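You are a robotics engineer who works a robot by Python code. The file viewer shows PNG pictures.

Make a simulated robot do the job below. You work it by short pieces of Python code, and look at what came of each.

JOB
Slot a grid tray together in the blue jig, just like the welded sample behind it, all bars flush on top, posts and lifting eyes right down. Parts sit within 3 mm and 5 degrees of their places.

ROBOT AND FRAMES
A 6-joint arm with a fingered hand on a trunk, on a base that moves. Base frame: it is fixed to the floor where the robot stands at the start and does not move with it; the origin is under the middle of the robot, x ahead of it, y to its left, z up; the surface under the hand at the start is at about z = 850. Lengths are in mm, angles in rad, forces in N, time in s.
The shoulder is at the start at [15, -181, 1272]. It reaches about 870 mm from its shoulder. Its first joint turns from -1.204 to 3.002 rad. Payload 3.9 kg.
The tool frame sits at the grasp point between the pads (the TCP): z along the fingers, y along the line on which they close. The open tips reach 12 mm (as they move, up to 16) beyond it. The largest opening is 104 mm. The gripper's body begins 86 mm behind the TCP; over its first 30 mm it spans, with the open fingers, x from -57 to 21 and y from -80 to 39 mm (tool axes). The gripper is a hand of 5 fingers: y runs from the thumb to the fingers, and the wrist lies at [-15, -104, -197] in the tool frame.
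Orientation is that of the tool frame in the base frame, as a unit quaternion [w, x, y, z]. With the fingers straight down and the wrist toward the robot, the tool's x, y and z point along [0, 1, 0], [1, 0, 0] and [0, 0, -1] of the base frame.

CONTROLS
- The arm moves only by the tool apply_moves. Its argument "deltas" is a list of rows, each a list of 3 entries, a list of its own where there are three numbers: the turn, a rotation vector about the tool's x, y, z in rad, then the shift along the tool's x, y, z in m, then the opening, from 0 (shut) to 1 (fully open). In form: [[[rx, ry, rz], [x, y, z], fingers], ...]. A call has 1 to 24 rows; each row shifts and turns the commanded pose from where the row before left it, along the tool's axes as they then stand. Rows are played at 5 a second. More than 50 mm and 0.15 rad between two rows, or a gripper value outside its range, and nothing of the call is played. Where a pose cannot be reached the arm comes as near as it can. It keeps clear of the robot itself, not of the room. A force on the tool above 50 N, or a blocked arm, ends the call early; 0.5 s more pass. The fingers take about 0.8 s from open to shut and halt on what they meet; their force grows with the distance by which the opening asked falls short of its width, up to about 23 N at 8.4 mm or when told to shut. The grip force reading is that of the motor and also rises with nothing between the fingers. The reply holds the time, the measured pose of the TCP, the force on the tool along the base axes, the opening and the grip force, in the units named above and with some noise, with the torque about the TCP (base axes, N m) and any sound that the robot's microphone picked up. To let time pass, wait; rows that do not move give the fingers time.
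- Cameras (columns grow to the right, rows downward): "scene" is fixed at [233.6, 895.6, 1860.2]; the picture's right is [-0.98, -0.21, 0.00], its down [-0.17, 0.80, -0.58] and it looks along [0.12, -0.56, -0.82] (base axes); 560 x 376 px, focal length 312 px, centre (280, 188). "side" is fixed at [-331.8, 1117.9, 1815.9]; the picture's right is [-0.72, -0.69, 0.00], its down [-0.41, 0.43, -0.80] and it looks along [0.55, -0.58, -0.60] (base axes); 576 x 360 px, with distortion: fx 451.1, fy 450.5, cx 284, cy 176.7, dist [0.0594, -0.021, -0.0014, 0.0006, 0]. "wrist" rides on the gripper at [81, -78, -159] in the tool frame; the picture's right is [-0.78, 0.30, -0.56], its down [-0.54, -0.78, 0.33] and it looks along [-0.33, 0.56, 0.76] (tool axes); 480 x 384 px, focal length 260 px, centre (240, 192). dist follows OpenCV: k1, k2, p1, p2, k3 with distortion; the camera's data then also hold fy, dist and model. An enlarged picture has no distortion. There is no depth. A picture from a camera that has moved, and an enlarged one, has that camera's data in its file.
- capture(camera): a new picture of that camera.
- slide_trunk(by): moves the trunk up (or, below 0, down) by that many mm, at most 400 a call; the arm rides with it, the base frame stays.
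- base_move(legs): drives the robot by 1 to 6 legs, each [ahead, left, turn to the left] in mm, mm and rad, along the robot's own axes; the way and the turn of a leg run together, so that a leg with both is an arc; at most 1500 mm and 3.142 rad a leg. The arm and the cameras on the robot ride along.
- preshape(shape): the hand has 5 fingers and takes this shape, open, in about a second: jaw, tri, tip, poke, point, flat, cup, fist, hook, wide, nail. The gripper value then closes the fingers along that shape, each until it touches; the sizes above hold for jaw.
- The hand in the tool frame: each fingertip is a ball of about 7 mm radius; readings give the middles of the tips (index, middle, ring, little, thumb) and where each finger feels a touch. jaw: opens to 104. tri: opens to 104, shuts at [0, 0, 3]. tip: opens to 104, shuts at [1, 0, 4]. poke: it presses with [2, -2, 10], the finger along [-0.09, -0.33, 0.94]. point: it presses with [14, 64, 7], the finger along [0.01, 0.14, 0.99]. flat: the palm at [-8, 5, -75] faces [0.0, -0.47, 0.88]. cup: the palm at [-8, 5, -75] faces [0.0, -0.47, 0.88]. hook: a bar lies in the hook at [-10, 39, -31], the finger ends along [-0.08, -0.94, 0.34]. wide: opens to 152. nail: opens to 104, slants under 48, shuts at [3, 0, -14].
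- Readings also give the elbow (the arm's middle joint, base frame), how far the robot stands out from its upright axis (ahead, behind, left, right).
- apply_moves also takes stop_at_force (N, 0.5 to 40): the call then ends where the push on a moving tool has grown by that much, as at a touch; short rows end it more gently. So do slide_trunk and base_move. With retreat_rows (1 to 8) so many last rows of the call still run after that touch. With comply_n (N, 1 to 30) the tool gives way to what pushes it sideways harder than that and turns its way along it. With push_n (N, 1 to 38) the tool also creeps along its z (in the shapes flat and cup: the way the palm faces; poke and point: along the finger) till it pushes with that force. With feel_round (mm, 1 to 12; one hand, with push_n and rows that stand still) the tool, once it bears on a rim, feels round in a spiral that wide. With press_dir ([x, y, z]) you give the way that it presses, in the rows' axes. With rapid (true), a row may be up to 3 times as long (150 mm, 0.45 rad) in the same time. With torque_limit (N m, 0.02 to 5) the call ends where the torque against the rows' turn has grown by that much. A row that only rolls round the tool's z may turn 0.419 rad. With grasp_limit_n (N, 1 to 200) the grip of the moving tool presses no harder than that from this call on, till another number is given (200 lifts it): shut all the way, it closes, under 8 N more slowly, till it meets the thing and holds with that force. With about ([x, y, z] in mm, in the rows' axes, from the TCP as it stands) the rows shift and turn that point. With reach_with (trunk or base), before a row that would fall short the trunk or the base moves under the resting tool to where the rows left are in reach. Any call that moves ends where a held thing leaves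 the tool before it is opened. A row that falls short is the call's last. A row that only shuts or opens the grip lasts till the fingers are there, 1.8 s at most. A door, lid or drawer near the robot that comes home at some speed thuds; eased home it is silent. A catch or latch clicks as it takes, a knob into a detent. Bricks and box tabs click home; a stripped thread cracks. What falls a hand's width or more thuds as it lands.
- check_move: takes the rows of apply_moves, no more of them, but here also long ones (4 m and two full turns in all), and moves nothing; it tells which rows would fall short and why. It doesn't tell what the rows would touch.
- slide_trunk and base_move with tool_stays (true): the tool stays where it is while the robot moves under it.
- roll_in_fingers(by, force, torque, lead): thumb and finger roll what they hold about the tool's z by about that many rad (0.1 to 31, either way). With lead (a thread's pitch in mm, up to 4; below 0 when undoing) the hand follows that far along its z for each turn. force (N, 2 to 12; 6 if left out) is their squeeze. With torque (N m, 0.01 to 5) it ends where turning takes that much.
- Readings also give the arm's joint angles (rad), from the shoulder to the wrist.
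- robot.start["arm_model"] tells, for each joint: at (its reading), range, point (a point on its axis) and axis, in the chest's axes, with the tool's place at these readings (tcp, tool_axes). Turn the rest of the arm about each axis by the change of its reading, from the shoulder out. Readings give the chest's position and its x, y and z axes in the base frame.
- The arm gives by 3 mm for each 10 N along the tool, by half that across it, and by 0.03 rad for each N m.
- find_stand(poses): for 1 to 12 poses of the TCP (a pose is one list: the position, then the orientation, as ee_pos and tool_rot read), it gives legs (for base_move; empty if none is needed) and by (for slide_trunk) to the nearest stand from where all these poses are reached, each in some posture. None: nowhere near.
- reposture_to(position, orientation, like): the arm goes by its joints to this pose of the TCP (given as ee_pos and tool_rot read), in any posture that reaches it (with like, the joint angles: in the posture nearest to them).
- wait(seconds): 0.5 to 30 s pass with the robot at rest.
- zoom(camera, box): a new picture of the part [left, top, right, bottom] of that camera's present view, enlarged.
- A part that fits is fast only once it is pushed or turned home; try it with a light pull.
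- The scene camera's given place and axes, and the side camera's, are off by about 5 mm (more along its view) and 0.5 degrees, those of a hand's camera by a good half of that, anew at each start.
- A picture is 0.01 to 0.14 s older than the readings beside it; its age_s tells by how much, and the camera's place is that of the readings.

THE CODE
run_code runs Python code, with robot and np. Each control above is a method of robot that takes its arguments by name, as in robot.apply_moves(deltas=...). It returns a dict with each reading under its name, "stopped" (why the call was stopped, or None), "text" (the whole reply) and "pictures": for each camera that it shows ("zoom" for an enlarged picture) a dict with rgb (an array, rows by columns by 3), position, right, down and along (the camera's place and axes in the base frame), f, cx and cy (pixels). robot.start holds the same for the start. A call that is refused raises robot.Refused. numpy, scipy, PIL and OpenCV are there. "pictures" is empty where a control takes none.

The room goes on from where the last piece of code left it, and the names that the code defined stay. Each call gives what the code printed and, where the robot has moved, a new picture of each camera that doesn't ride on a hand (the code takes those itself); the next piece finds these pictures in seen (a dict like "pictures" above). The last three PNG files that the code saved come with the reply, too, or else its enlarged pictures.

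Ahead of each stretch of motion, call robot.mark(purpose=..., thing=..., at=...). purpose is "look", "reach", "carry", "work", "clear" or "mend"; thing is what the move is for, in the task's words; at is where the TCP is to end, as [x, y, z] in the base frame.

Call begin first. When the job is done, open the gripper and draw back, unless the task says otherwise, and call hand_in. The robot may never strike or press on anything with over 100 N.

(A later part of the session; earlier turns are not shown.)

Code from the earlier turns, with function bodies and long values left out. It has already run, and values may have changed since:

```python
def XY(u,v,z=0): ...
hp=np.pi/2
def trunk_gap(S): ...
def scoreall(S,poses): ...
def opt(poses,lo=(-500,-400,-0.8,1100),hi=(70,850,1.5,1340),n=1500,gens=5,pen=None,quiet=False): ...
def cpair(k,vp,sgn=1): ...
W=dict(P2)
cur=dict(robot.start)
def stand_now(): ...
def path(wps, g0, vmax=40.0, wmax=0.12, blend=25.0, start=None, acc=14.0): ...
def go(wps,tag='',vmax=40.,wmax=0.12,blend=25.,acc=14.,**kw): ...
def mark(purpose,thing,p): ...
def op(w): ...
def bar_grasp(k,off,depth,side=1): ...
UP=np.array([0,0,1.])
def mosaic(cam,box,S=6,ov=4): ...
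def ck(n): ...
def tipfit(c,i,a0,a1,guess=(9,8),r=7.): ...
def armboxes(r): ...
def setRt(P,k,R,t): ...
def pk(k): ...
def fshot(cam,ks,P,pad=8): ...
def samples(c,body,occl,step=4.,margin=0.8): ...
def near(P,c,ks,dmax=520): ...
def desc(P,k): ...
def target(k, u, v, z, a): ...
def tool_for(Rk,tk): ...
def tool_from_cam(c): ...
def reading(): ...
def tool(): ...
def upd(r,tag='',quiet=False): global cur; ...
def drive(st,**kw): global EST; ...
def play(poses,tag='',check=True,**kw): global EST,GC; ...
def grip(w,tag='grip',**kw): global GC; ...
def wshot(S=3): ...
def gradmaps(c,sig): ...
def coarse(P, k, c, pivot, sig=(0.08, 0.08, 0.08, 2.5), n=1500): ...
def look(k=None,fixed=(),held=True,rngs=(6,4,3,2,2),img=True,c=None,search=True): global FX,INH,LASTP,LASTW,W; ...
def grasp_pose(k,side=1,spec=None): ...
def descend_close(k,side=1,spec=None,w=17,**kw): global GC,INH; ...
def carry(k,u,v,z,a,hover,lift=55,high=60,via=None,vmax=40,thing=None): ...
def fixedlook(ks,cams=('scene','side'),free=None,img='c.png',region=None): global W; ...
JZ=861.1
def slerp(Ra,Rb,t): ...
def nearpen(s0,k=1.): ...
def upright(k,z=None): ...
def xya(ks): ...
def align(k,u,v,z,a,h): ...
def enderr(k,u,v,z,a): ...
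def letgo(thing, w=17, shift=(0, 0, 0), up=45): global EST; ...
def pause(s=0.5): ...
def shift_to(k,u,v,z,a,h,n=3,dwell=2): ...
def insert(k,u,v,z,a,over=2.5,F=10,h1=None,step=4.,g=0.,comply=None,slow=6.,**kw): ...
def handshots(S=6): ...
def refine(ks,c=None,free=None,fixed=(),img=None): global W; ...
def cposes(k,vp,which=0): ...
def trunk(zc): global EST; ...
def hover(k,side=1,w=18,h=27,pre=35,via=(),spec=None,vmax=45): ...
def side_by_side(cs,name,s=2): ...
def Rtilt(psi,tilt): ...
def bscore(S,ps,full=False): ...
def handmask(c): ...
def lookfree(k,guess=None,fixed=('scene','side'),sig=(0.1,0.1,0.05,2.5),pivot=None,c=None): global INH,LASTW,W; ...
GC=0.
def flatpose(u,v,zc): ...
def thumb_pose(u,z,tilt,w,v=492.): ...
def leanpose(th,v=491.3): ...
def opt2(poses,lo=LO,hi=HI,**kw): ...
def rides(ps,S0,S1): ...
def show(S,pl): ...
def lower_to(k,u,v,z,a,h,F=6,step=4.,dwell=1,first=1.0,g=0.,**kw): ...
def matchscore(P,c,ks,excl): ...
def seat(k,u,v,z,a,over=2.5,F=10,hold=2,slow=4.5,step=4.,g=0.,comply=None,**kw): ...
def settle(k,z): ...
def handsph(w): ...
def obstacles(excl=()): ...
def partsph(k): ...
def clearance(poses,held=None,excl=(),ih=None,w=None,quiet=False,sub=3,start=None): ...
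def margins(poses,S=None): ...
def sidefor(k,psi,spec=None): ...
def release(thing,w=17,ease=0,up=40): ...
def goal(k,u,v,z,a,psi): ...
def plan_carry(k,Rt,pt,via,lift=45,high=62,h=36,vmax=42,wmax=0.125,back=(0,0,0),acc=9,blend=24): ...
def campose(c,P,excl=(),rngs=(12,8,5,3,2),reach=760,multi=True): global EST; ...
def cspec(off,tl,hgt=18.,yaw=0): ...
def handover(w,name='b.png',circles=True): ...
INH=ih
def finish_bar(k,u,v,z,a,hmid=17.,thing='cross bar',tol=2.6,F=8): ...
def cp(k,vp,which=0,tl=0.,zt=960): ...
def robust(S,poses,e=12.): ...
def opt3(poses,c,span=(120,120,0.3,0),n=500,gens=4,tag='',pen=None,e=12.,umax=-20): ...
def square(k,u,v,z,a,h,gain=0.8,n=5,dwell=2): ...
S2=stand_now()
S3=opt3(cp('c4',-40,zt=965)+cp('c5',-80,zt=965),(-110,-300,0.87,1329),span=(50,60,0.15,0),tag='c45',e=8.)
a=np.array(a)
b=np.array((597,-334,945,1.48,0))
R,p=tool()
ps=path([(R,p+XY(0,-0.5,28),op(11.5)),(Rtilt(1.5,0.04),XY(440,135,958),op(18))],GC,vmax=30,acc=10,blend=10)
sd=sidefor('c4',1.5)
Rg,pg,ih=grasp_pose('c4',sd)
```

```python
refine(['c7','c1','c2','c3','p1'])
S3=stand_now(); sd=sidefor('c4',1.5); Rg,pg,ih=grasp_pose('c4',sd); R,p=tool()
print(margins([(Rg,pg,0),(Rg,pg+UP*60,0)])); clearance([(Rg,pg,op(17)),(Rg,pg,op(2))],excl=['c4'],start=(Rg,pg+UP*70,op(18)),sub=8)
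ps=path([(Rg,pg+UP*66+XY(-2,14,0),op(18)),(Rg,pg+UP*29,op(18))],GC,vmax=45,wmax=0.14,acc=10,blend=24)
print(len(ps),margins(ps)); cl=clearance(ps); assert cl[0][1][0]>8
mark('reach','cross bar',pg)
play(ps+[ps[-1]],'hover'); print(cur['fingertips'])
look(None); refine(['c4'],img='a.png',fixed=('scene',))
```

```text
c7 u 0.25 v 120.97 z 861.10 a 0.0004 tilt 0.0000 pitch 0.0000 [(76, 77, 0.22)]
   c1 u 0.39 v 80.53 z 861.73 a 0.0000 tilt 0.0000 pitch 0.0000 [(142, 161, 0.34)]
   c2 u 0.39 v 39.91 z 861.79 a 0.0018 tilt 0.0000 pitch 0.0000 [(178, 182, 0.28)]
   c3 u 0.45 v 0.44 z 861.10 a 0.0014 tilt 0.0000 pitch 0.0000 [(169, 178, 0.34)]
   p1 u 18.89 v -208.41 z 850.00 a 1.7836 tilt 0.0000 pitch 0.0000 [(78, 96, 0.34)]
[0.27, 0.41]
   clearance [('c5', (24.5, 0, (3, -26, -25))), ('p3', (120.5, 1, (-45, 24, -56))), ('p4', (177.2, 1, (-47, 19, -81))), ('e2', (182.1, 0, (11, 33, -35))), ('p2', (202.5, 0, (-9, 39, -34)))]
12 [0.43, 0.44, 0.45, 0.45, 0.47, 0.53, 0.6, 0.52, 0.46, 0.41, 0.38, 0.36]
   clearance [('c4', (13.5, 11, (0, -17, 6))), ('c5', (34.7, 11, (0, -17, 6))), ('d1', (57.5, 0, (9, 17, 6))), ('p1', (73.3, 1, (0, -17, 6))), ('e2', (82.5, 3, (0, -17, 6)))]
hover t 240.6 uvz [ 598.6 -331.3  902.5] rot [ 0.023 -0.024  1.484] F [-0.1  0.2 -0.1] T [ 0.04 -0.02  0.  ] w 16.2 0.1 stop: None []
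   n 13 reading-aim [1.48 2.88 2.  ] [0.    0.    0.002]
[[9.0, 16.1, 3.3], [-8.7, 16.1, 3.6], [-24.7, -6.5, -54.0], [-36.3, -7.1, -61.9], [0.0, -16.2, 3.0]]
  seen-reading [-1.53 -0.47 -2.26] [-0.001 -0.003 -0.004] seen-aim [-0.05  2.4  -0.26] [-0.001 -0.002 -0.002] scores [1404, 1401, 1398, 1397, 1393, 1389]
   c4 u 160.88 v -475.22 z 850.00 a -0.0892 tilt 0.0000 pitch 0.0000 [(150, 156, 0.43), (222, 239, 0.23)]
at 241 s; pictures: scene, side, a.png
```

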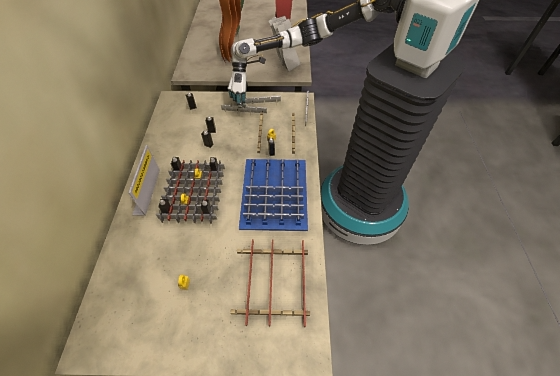

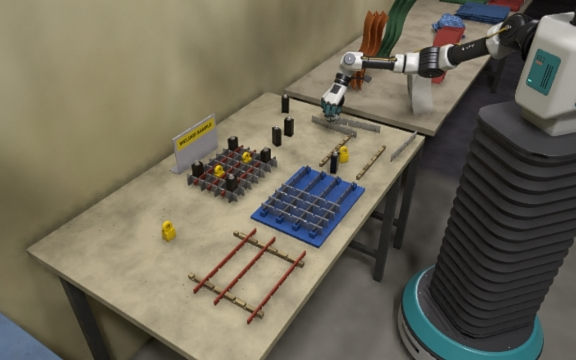

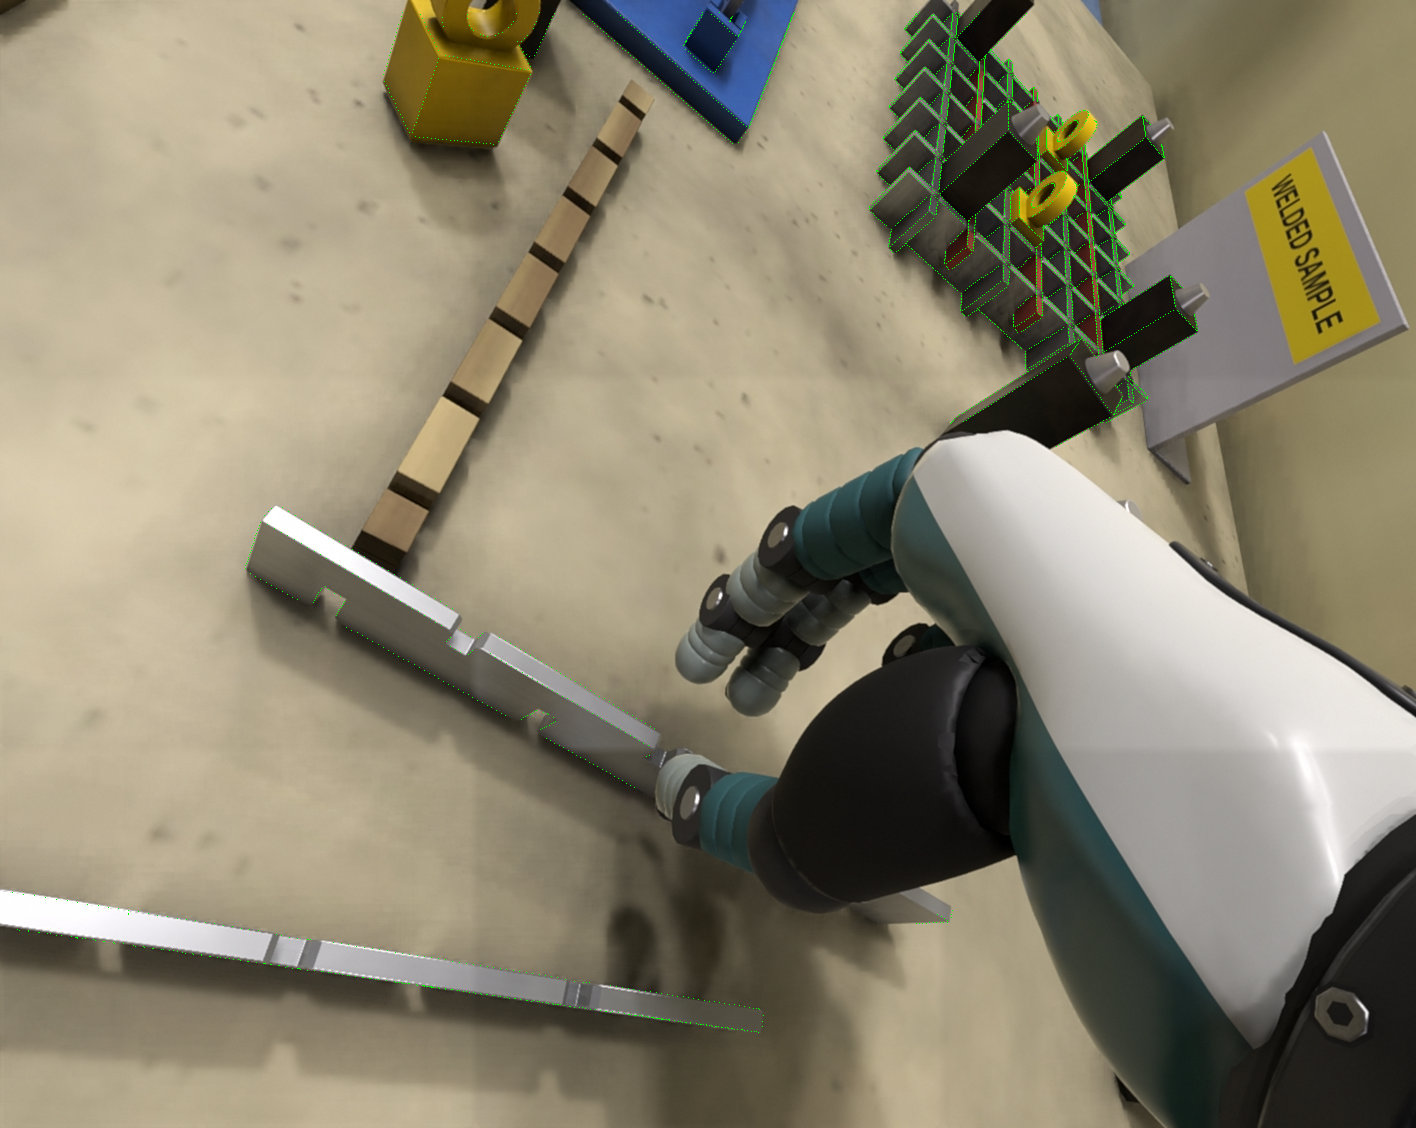

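```python
for k,dv in(('c1',0.35),('c2',0.45)):
    settle(k,JZ); d=XY(0,dv,0); W[k+'.x']+=d[0]; W[k+'.y']+=d[1]
descend_close('c4',sd,w=17,grasp_limit_n=13)
look('c4',img=False)
Rt,pt=goal('c4',0,-39.8,JZ,0,hp); R,p=tool()
ps=path([(R,p+XY(-2,6,55),0),(slerp(R,Rt,0.35),XY(545,-200,980),0),(slerp(R,Rt,0.8),XY(470,10,980),0),(Rt,pt+UP*64+XY(3,-8,0),0),(Rt,pt+UP*39,0)],0,vmax=40,wmax=0.13,acc=8,blend=22)
print(len(ps),margins(ps)); cl=clearance(ps,held='c4',w=4)
assert cl[0][1][0]>6 and abs(INH[1][0])<3
mark('carry','cross bar',pt)
play(ps+[ps[-1]],'carry'); print(cur['fingertips'])
look('c4',fixed=('scene','side')); E=enderr('c4',0,-39.8,JZ,0)
```

```text
grasp t 243.9 uvz [ 598.7 -333.8  872.3] rot [ 0.021 -0.025  1.482] F [ 0.5  0.  -0.3] T [-0.02  0.04 -0.02] w 0.3 12.8 stop: None []
   n 7 reading-aim [1.42 0.39 0.8 ] [-0.    -0.002  0.001]
   tips [[10.2, 6.1, 5.2], [-9.4, 7.0, 4.0], [-24.2, -6.3, -63.8], [-36.4, -7.0, -68.8], [0.0, -7.6, 2.5]] touch [[9.4, 2.1, 4.7], [-8.8, 1.4, 4.2], None, None, [0.8, -2.0, 3.5]]
  seen-reading [-1.22 -1.12 -1.23] [-0.001  0.    -0.002] seen-aim [ 0.2  -0.73 -0.43] [-0.001 -0.001 -0.002] scores [1147, 1145, 1144, 1135, 1128, 1110]
  wrist: c4 u 160.93 v -476.34 z 849.00 a -0.0572 tilt 0.0050 pitch 0.0013 [(156, 162, 0.17)]
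  in hand [ 0.15 -0.9  22.05] up [-0.003  0.024 -1.   ] along [-0.999  0.033  0.004]
19 [0.3, 0.35, 0.4, 0.46, 0.53, 0.59, 0.6, 0.54, 0.48, 0.44, 0.43, 0.43, 0.39, 0.37, 0.37, 0.36, 0.36, 0.36, 0.36]
   clearance [('d1', (9.0, 18, 'part')), ('d2', (9.0, 18, 'part')), ('d3', (9.0, 18, 'part')), ('d4', (9.0, 18, 'part')), ('p1', (19.9, 11, 'part'))]
carry t 248.8 uvz [435.3 102.  925.9] rot [ 0.015 -0.022  1.546] F [ 0.6  0.7 -1.8] T [-0.01  0.    0.01] w 0.3 13.3 stop: None []
   n 20 reading-aim [-1.21  0.21  3.73] [-0.    -0.001  0.009]
[[10.2, 6.1, 5.2], [-9.4, 7.0, 4.0], [-24.5, -4.4, -65.4], [-37.1, -5.2, -71.2], [0.0, -7.6, 2.5]]
  seen-reading [-1.68 -0.94 -2.1 ] [-0.002 -0.    -0.002] seen-aim [-2.89 -0.74  1.63] [-0.002 -0.002  0.006] scores [744, 743, 743, 743, 737, 589]
  wrist: c4 u -3.00 v -40.68 z 901.35 a 0.0300 tilt -0.0068 pitch 0.0128 [(149, 152, 0.23)]
  all:   c4 u -2.95 v -40.97 z 902.00 a 0.0307 tilt -0.0080 pitch 0.0133 [(147, 152, 0.36), (226, 231, 0.21), (225, 228, 0.21)]
  in hand [ 0.24 -1.28 21.77] up [-0.017  0.031 -0.999] along [-0.998  0.057  0.019]
   end errors [[-2.9, -3.93, 42.1], [-3.0, 1.59, 39.71]]
at 249 s; pictures: scene, side, a.png, b.png
```

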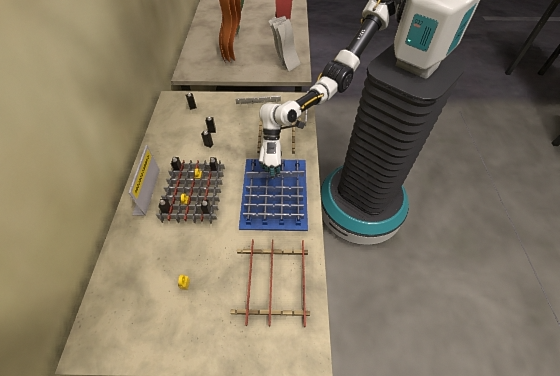

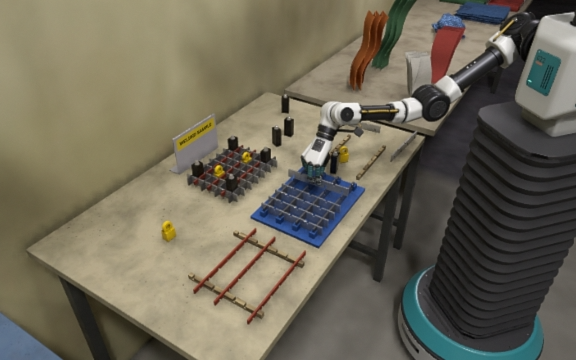

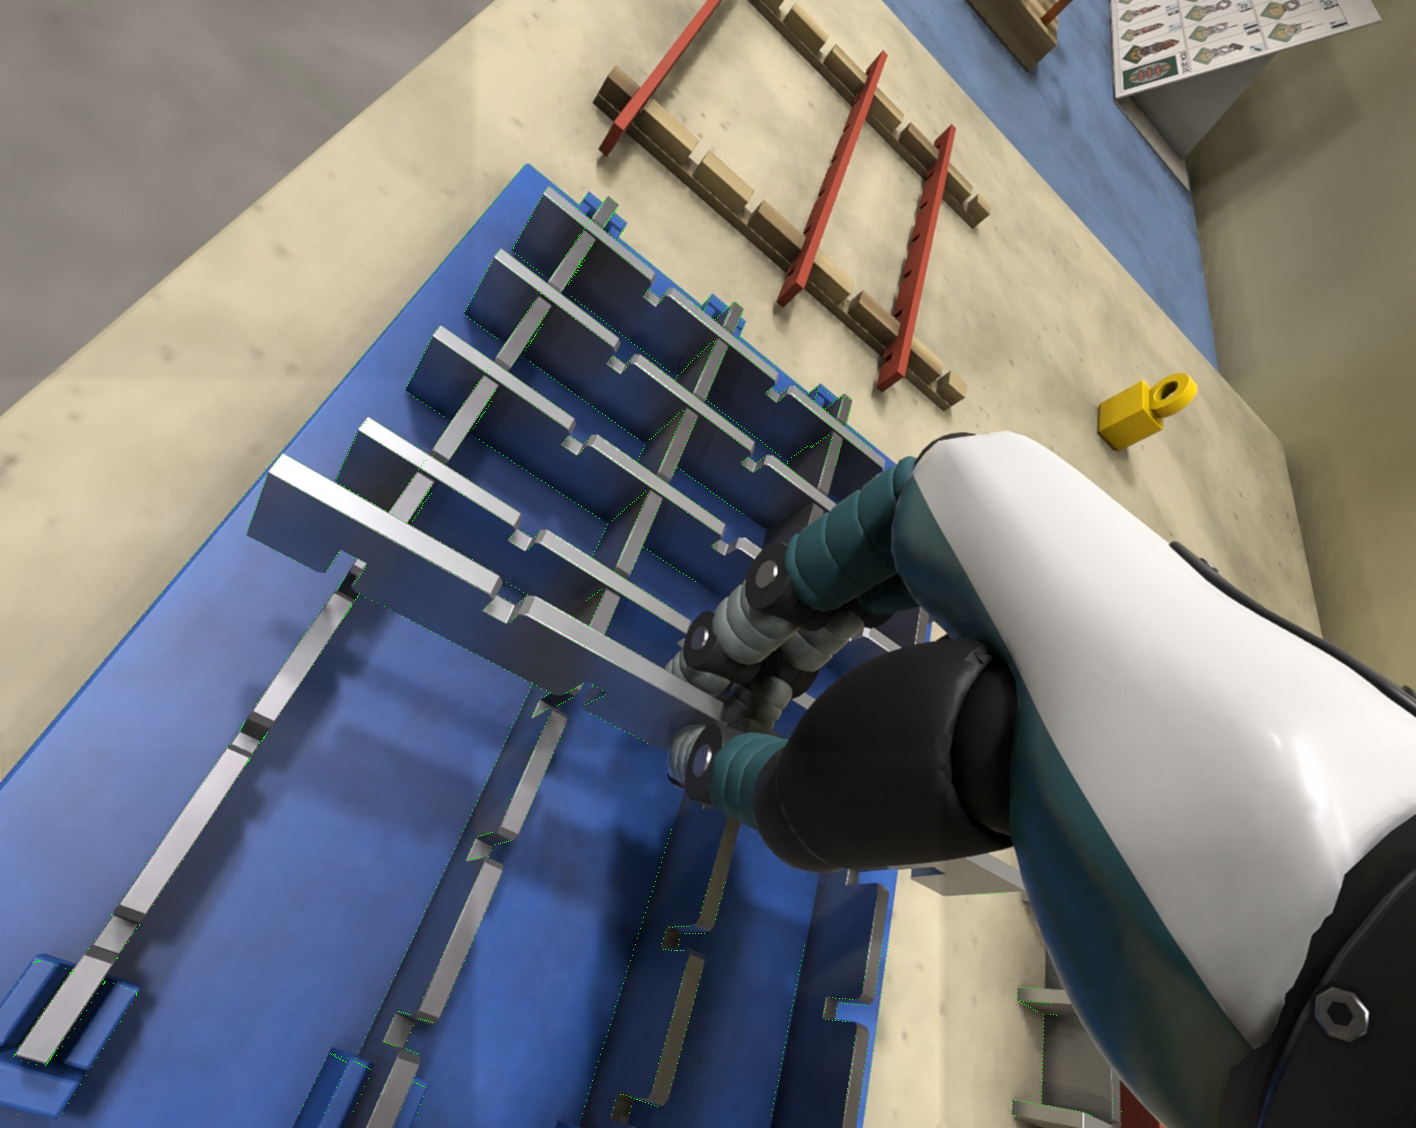

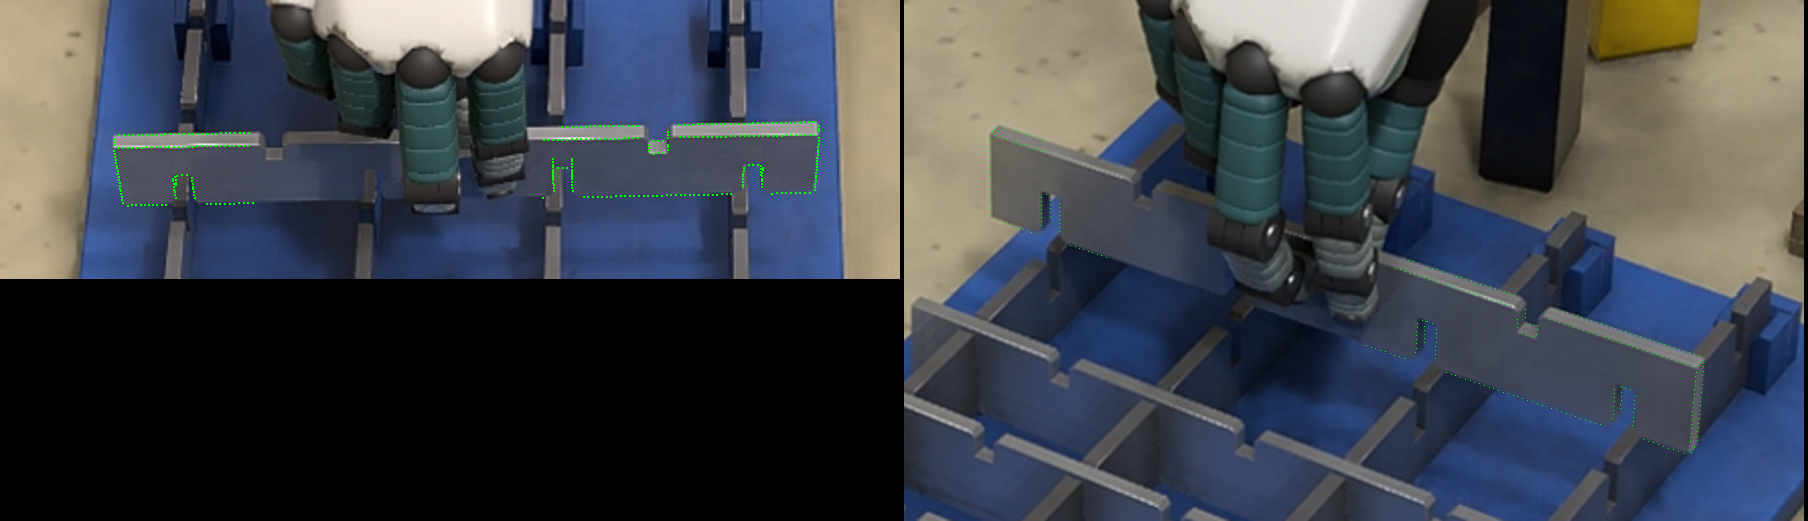

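```python
def place_bar(k,u,v,z,a,h=32.,hmid=17.,thing='cross bar',gain=0.9,n=4):
    square(k,u,v,z,a,h,gain=gain,n=n)
    look(k,fixed=('scene','side')); E=enderr(k,u,v,z,a)
    ax=0 if abs(a)<0.5 else 1
    if np.abs(E[:,ax]).max()<1.3 and np.abs(E[:,1-ax]).max()<4 and abs(E[0,2]-E[1,2])<2.5: return finish_bar(k,u,v,z,a,hmid,thing)
    print('not yet')
place_bar('c4',0,-39.8,JZ,0);
```

```text
align t 250.0 uvz [437.8 101.1 916. ] rot [ 0.012 -0.039  1.518] F [-0.2 -0.4 -2.4] T [ 0.02 -0.    0.01] w 0.3 12.6 stop: None []
   n 6 reading-aim [ 1.47 -0.93  1.1 ] [0.002 0.001 0.002]
   tips [[10.2, 6.1, 5.2], [-9.4, 7.0, 4.0], [-24.5, -4.4, -65.4], [-37.1, -5.2, -71.2], [0.0, -7.6, 2.5]]
  seen-reading [-1.35  0.85 -1.28] [-0.003 -0.    -0.004] seen-aim [ 0.13 -0.08 -0.17] [-0.001  0.001 -0.002] scores [813, 812, 812, 812, 811, 810]
  wrist: c4 u 0.08 v -39.66 z 892.37 a 0.0016 tilt -0.0006 pitch 0.0014 [(144, 153, 0.2)]
  all:   c4 u 0.05 v -39.99 z 892.96 a 0.0014 tilt -0.0019 pitch 0.0013 [(142, 152, 0.36), (218, 227, 0.22), (222, 223, 0.29)]
  in hand [ 0.3  -1.38 21.73] up [-0.018  0.032 -0.999] along [-0.998  0.057  0.02 ]
   end errors [[0.05, -0.31, 31.98], [0.05, -0.07, 31.74]]
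lower t 251.7 uvz [437.3 101.7 901.2] rot [ 0.012 -0.039  1.518] F [-0.4 -0.  -2.8] T [-0.02  0.02  0.  ] w 0.3 13.1 stop: None []
   n 7 reading-aim [ 0.93 -0.39  1.33] [0.001 0.002 0.005]
   tips [[10.2, 6.1, 5.2], [-9.4, 7.0, 4.0], [-24.5, -4.4, -65.4], [-37.1, -5.2, -71.2], [0.0, -7.6, 2.5]]
  seen-reading [-1.26  0.24 -1.21] [-0.002 -0.001 -0.003] seen-aim [-0.33 -0.15  0.12] [-0.001  0.001  0.002] scores [870, 870, 869, 869, 863, 855]
  wrist: c4 u -0.33 v -39.62 z 877.52 a 0.0011 tilt 0.0014 pitch 0.0005 [(137, 145, 0.2)]
  all:   c4 u -0.33 v -40.03 z 878.33 a 0.0008 tilt 0.0006 pitch 0.0003 [(138, 146, 0.39), (223, 224, 0.18), (198, 201, 0.25)]
  in hand [ 0.27 -1.44 21.62] up [-0.017  0.031 -0.999] along [-0.998  0.056  0.019]
   end errors [[-0.33, -0.3, 17.25], [-0.33, -0.15, 17.2]]
seat t 253.6 uvz [439.1 102.5 883.3] rot [ 0.013 -0.04   1.518] F [-0.2 -0.1  1. ] T [0.   0.01 0.  ] w 0.3 13.1 stop: None []
   n 8 reading-aim [2.71 0.3  2.54] [0.004 0.001 0.004]
   tips [[8.7, 5.9, 4.5], [-9.4, 7.0, 4.0], [-24.5, -4.4, -65.4], [-37.1, -5.2, -71.2], [0.0, -7.6, 2.5]]
  seen-reading [-2.26  0.37 -0.45] [-0.001  0.    -0.003] seen-aim [0.45 0.67 2.1 ] [0.003 0.001 0.001] scores [776, 776, 772, 768, 755, 755]
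  wrist: c4 u 0.33 v -39.26 z 860.55 a 0.0028 tilt -0.0197 pitch -0.0016 [(91, 92, 0.27)]
  all:   c4 u 0.41 v -39.70 z 861.83 a 0.0028 tilt -0.0082 pitch 0.0003 [(108, 128, 0.38), (179, 190, 0.19), (165, 168, 0.22)]
  in hand [ 0.26 -2.05 20.96] up [-0.016  0.042 -0.999] along [-0.998  0.058  0.019]
   end errors [[0.41, -0.15, 0.76], [0.4, 0.36, 0.7]]
at 254 s; pictures: scene, side, a.png, b.png
```

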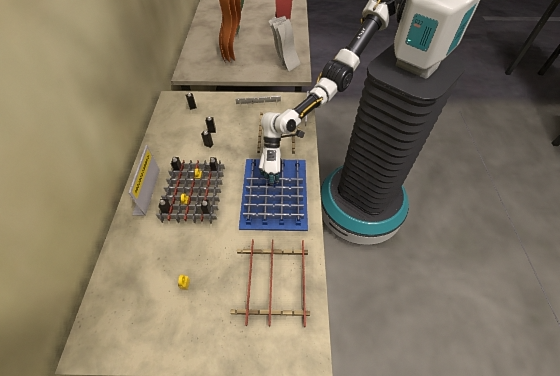

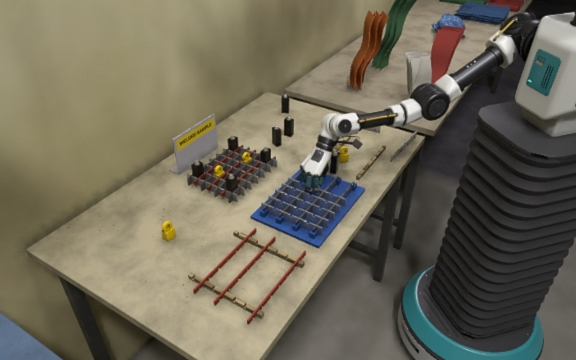

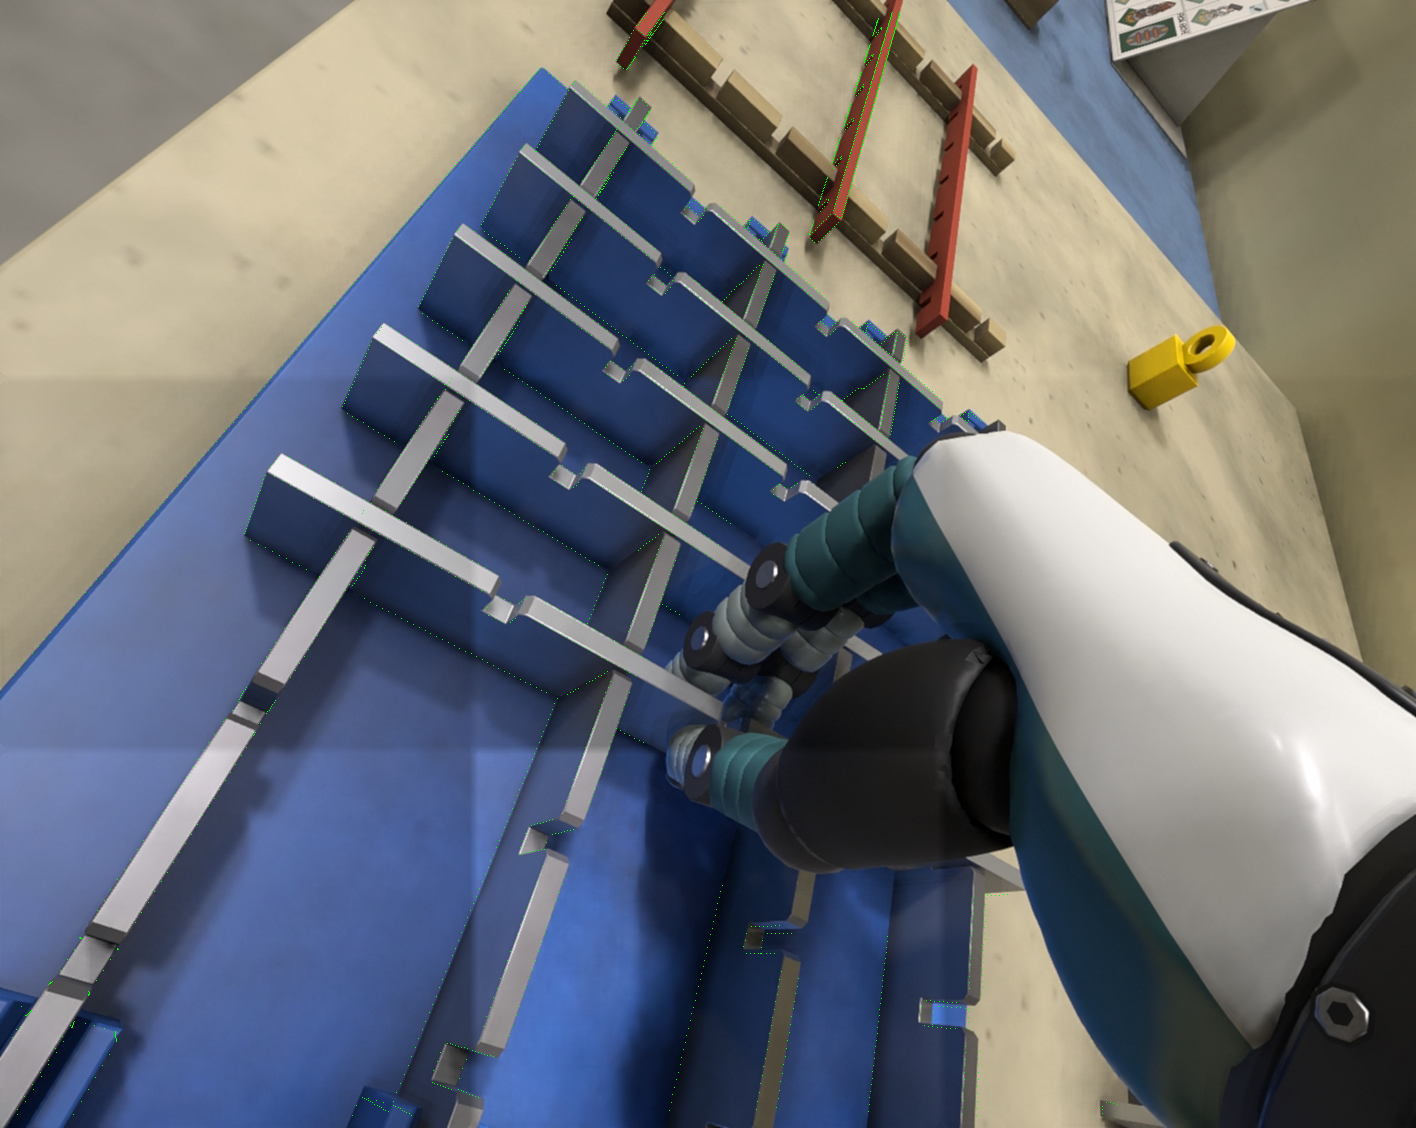

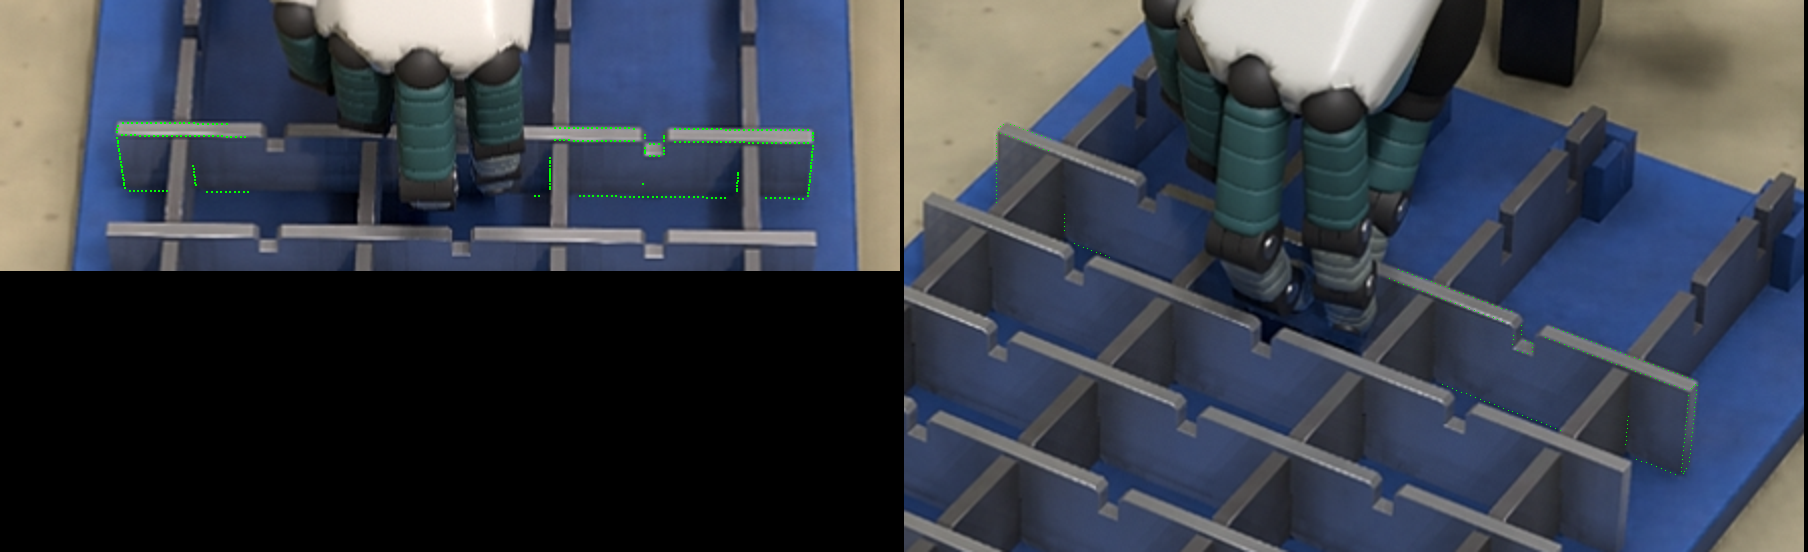

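```python
def open_in_grid(thing,w=11.5,dy=-1.5):
    R,p=tool(); mark('clear',thing,p+UP*45)
    play([(R,p,0.),(R,p+R[:,1]*dy+UP*0.5,op(w))],'open',check=False); print('   tips',cur['fingertips'],cur.get('touch'))
settle('c4',JZ); d=XY(0,0.3,0); W['c4.x']+=d[0]; W['c4.y']+=d[1]
sd=sidefor('c5',1.5); Rg,pg,ih=grasp_pose('c5',sd)
print(margins([(Rg,pg,0),(Rg,pg+UP*60,0)])); clearance([(Rg,pg,op(17)),(Rg,pg,op(2))],excl=['c5'],start=(Rg,pg+UP*70,op(18)),sub=8)
open_in_grid('cross bar'); R,p=tool()
ps=path([(R,p+UP*36,op(11.5)),(slerp(R,Rg,0.2),XY(462,30,972),op(16)),(slerp(R,Rg,0.6),XY(505,-200,965),op(18)),(Rg,pg+UP*64+XY(-2,12,0),op(18)),(Rg,pg+UP*30,op(18))],GC,vmax=45,wmax=0.14,acc=10,blend=22)
print(len(ps),margins(ps)); cl=clearance(ps,excl=['c4','c3']); assert cl[0][1][0]>6
mark('reach','cross bar',pg)
play(ps+[ps[-1]],'hover'); print(cur['fingertips'])
look(None); refine(['c5'],img='a.png',fixed=('scene',))
```

```text
[0.42, 0.34]
   clearance [('c6', (197.4, 0, (81, -78, -159))), ('e2', (204.2, 0, (-9, 39, -34))), ('p3', (208.8, 1, (-45, 24, -56))), ('p4', (244.4, 1, (-48, 18, -86))), ('p1', (279.0, 0, (-9, 39, -34)))]
open t 254.4 uvz [437.4 101.4 882.6] rot [ 0.013 -0.04   1.518] F [-0.8 -0.1  0.4] T [-0.01  0.   -0.02] w 7.0 0.0 stop: None []
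   n 2 reading-aim [ 0.72  0.11 -0.7 ] [ 0.001 -0.     0.003]
   tips [[9.3, 12.4, 6.4], [-8.5, 12.7, 4.2], [-24.8, -5.1, -65.7], [-37.5, -6.0, -69.9], [-0.2, -13.7, 2.5]] None
18 [0.35, 0.35, 0.35, 0.35, 0.36, 0.37, 0.38, 0.38, 0.41, 0.49, 0.59, 0.56, 0.47, 0.4, 0.36, 0.38, 0.39, 0.4]
   clearance [('d2', (8.6, 0, (-9, 20, -4))), ('d3', (11.5, 0, (9, 19, -8))), ('c5', (14.2, 17, (0, -17, 6))), ('p1', (20.5, 7, (9, 16, 6))), ('c2', (40.9, 0, (-9, 35, -28)))]
hover t 258.5 uvz [ 530.3 -401.6  899.1] rot [ 0.029 -0.028  1.689] F [-0.3  0.2  0.4] T [-0.02  0.01  0.01] w 15.7 0.0 stop: None []
   n 19 reading-aim [-1.67 -0.35 -2.4 ] [ 0.006 -0.001  0.001]
[[9.3, 16.7, 4.1], [-9.3, 16.4, 3.5], [-24.9, -7.3, -55.1], [-35.9, -7.4, -62.1], [0.3, -16.7, 2.3]]
  seen-reading [-0.87 -0.66 -0.02] [-0.002  0.001 -0.004] seen-aim [-2.54 -1.   -2.43] [ 0.004  0.001 -0.003] scores [1473, 1473, 1473, 1472, 1472, 1471]
   c5 u 95.73 v -542.38 z 850.00 a 0.1151 tilt 0.0000 pitch 0.0000 [(153, 160, 0.4), (224, 239, 0.19)]
at 258 s; pictures: scene, side, a.png
```

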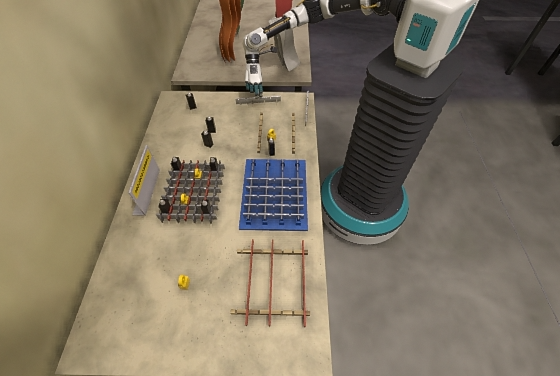

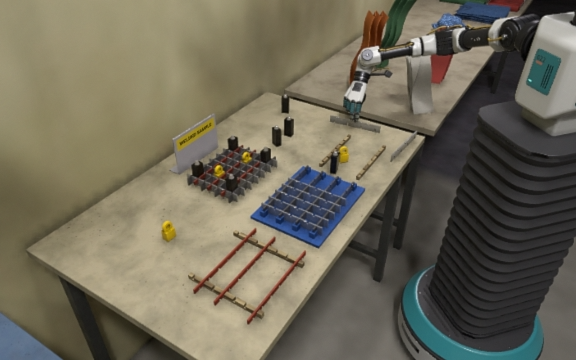

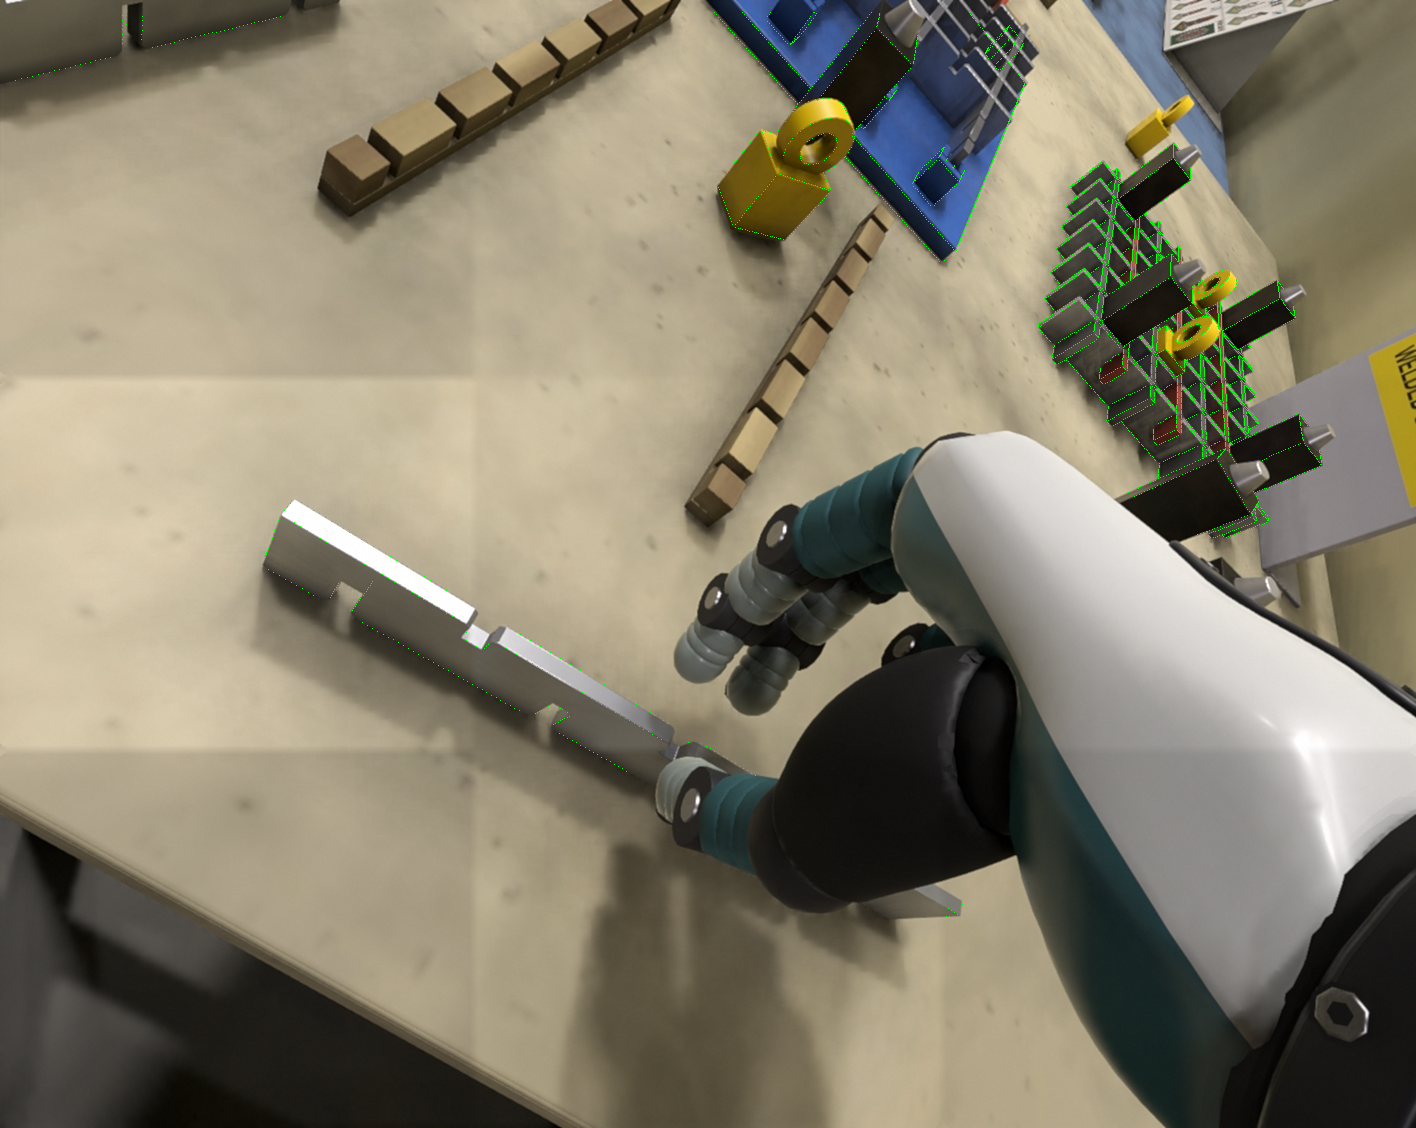

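```python
descend_close('c5',sd,w=17,grasp_limit_n=13)
look('c5',img=False)
Rt,pt=goal('c5',0,-79.8,JZ,0,hp); R,p=tool()
print('final',margins([(Rt,pt,0)])); clearance([(Rt,pt,0)],excl=['c5'],w=2,start=(Rt,pt+UP*20,0))
ps=path([(R,p+XY(-2,8,55),0),(slerp(R,Rt,0.35),XY(500,-220,980),0),(slerp(R,Rt,0.85),XY(452,-10,980),0),(Rt,pt+UP*66+XY(2,-8,0),0),(Rt,pt+UP*38,0)],0,vmax=40,wmax=0.13,acc=8,blend=22)
print(len(ps),margins(ps)); cl=clearance(ps,held='c5',w=4)
assert cl[0][1][0]>6 and abs(INH[1][0])<3
mark('carry','cross bar',pt)
play(ps+[ps[-1]],'carry'); print(cur['fingertips'])
look('c5',fixed=('scene','side')); E=enderr('c5',0,-79.8,JZ,0)
```

```text
grasp t 260.7 uvz [ 534.2 -399.3  872.8] rot [ 0.025 -0.02   1.687] F [-0.3  0.5  0.4] T [ 0.02  0.02 -0.03] w 0.0 12.0 stop: None []
   n 6 reading-aim [2.06 2.08 1.3 ] [-0.002  0.002  0.002]
   tips [[9.9, 8.1, 6.1], [-8.8, 8.8, 4.1], [-23.9, -7.0, -58.3], [-36.2, -8.2, -64.1], [-0.4, -7.1, 2.8]] touch [[9.7, 3.5, 5.3], [-8.5, 3.3, 4.1], None, None, [-0.2, -2.5, 2.7]]
  seen-reading [-1.25 -2.48 -1.37] [-0.002 -0.001 -0.002] seen-aim [ 0.81 -0.41 -0.08] [-0.004  0.    -0.   ] scores [1324, 1323, 1323, 1323, 1323, 1313]
  wrist: c5 u 95.88 v -542.29 z 849.46 a 0.1143 tilt 0.0067 pitch -0.0014 [(158, 160, 0.21)]
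  in hand [ 0.59  0.14 21.97] up [ 0.002  0.019 -1.   ] along [-1.    -0.001 -0.002]
final [0.33]
   clearance [('c4', (7.0, 0, (-10, 24, -13))), ('d2', (8.7, 0, (-9, 20, -8))), ('d3', (10.6, 0, (9, 15, -9))), ('c3', (41.1, 0, (-9, 36, -34))), ('d1', (55.1, 0, (-45, 24, -56)))]
19 [0.42, 0.42, 0.39, 0.37, 0.4, 0.45, 0.52, 0.6, 0.56, 0.46, 0.39, 0.36, 0.37, 0.35, 0.32, 0.32, 0.33, 0.33, 0.33]
   clearance [('d1', (8.0, 18, 'part')), ('d2', (8.0, 18, 'part')), ('d3', (8.0, 18, 'part')), ('d4', (8.0, 18, 'part')), ('p1', (20.0, 12, 'part'))]
carry t 265.1 uvz [436.4  62.4 923.5] rot [ 0.017 -0.017  1.576] F [ 0.9  0.3 -1.2] T [ 0.02 -0.01  0.  ] w 0.0 13.3 stop: None []
   n 20 reading-aim [-0.61  1.62  2.43] [ 0.003 -0.002  0.005]
[[9.6, 7.0, 3.3], [-8.8, 8.8, 4.1], [-24.6, -5.0, -65.2], [-37.2, -5.6, -69.7], [-0.2, -6.4, 2.7]]
  seen-reading [-0.78 -0.11 -1.52] [-0.001 -0.003 -0.003] seen-aim [-1.39  1.51  0.91] [ 0.001 -0.005  0.002] scores [794, 793, 793, 792, 776, 756]
  wrist: c5 u -0.49 v -78.80 z 899.54 a 0.0767 tilt -0.0235 pitch -0.0100 [(140, 154, 0.2)]
  all:   c5 u -0.42 v -79.23 z 900.33 a 0.0768 tilt -0.0241 pitch -0.0078 [(143, 156, 0.35), (226, 227, 0.29), (233, 235, 0.28)]
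  in hand [-0.27 -0.82 21.63] up [ 0.007  0.044 -0.999] along [-0.997  0.074 -0.003]
   end errors [[-0.15, -6.34, 38.53], [-0.69, 7.48, 39.94]]
at 265 s; pictures: scene, side, a.png, b.png
```

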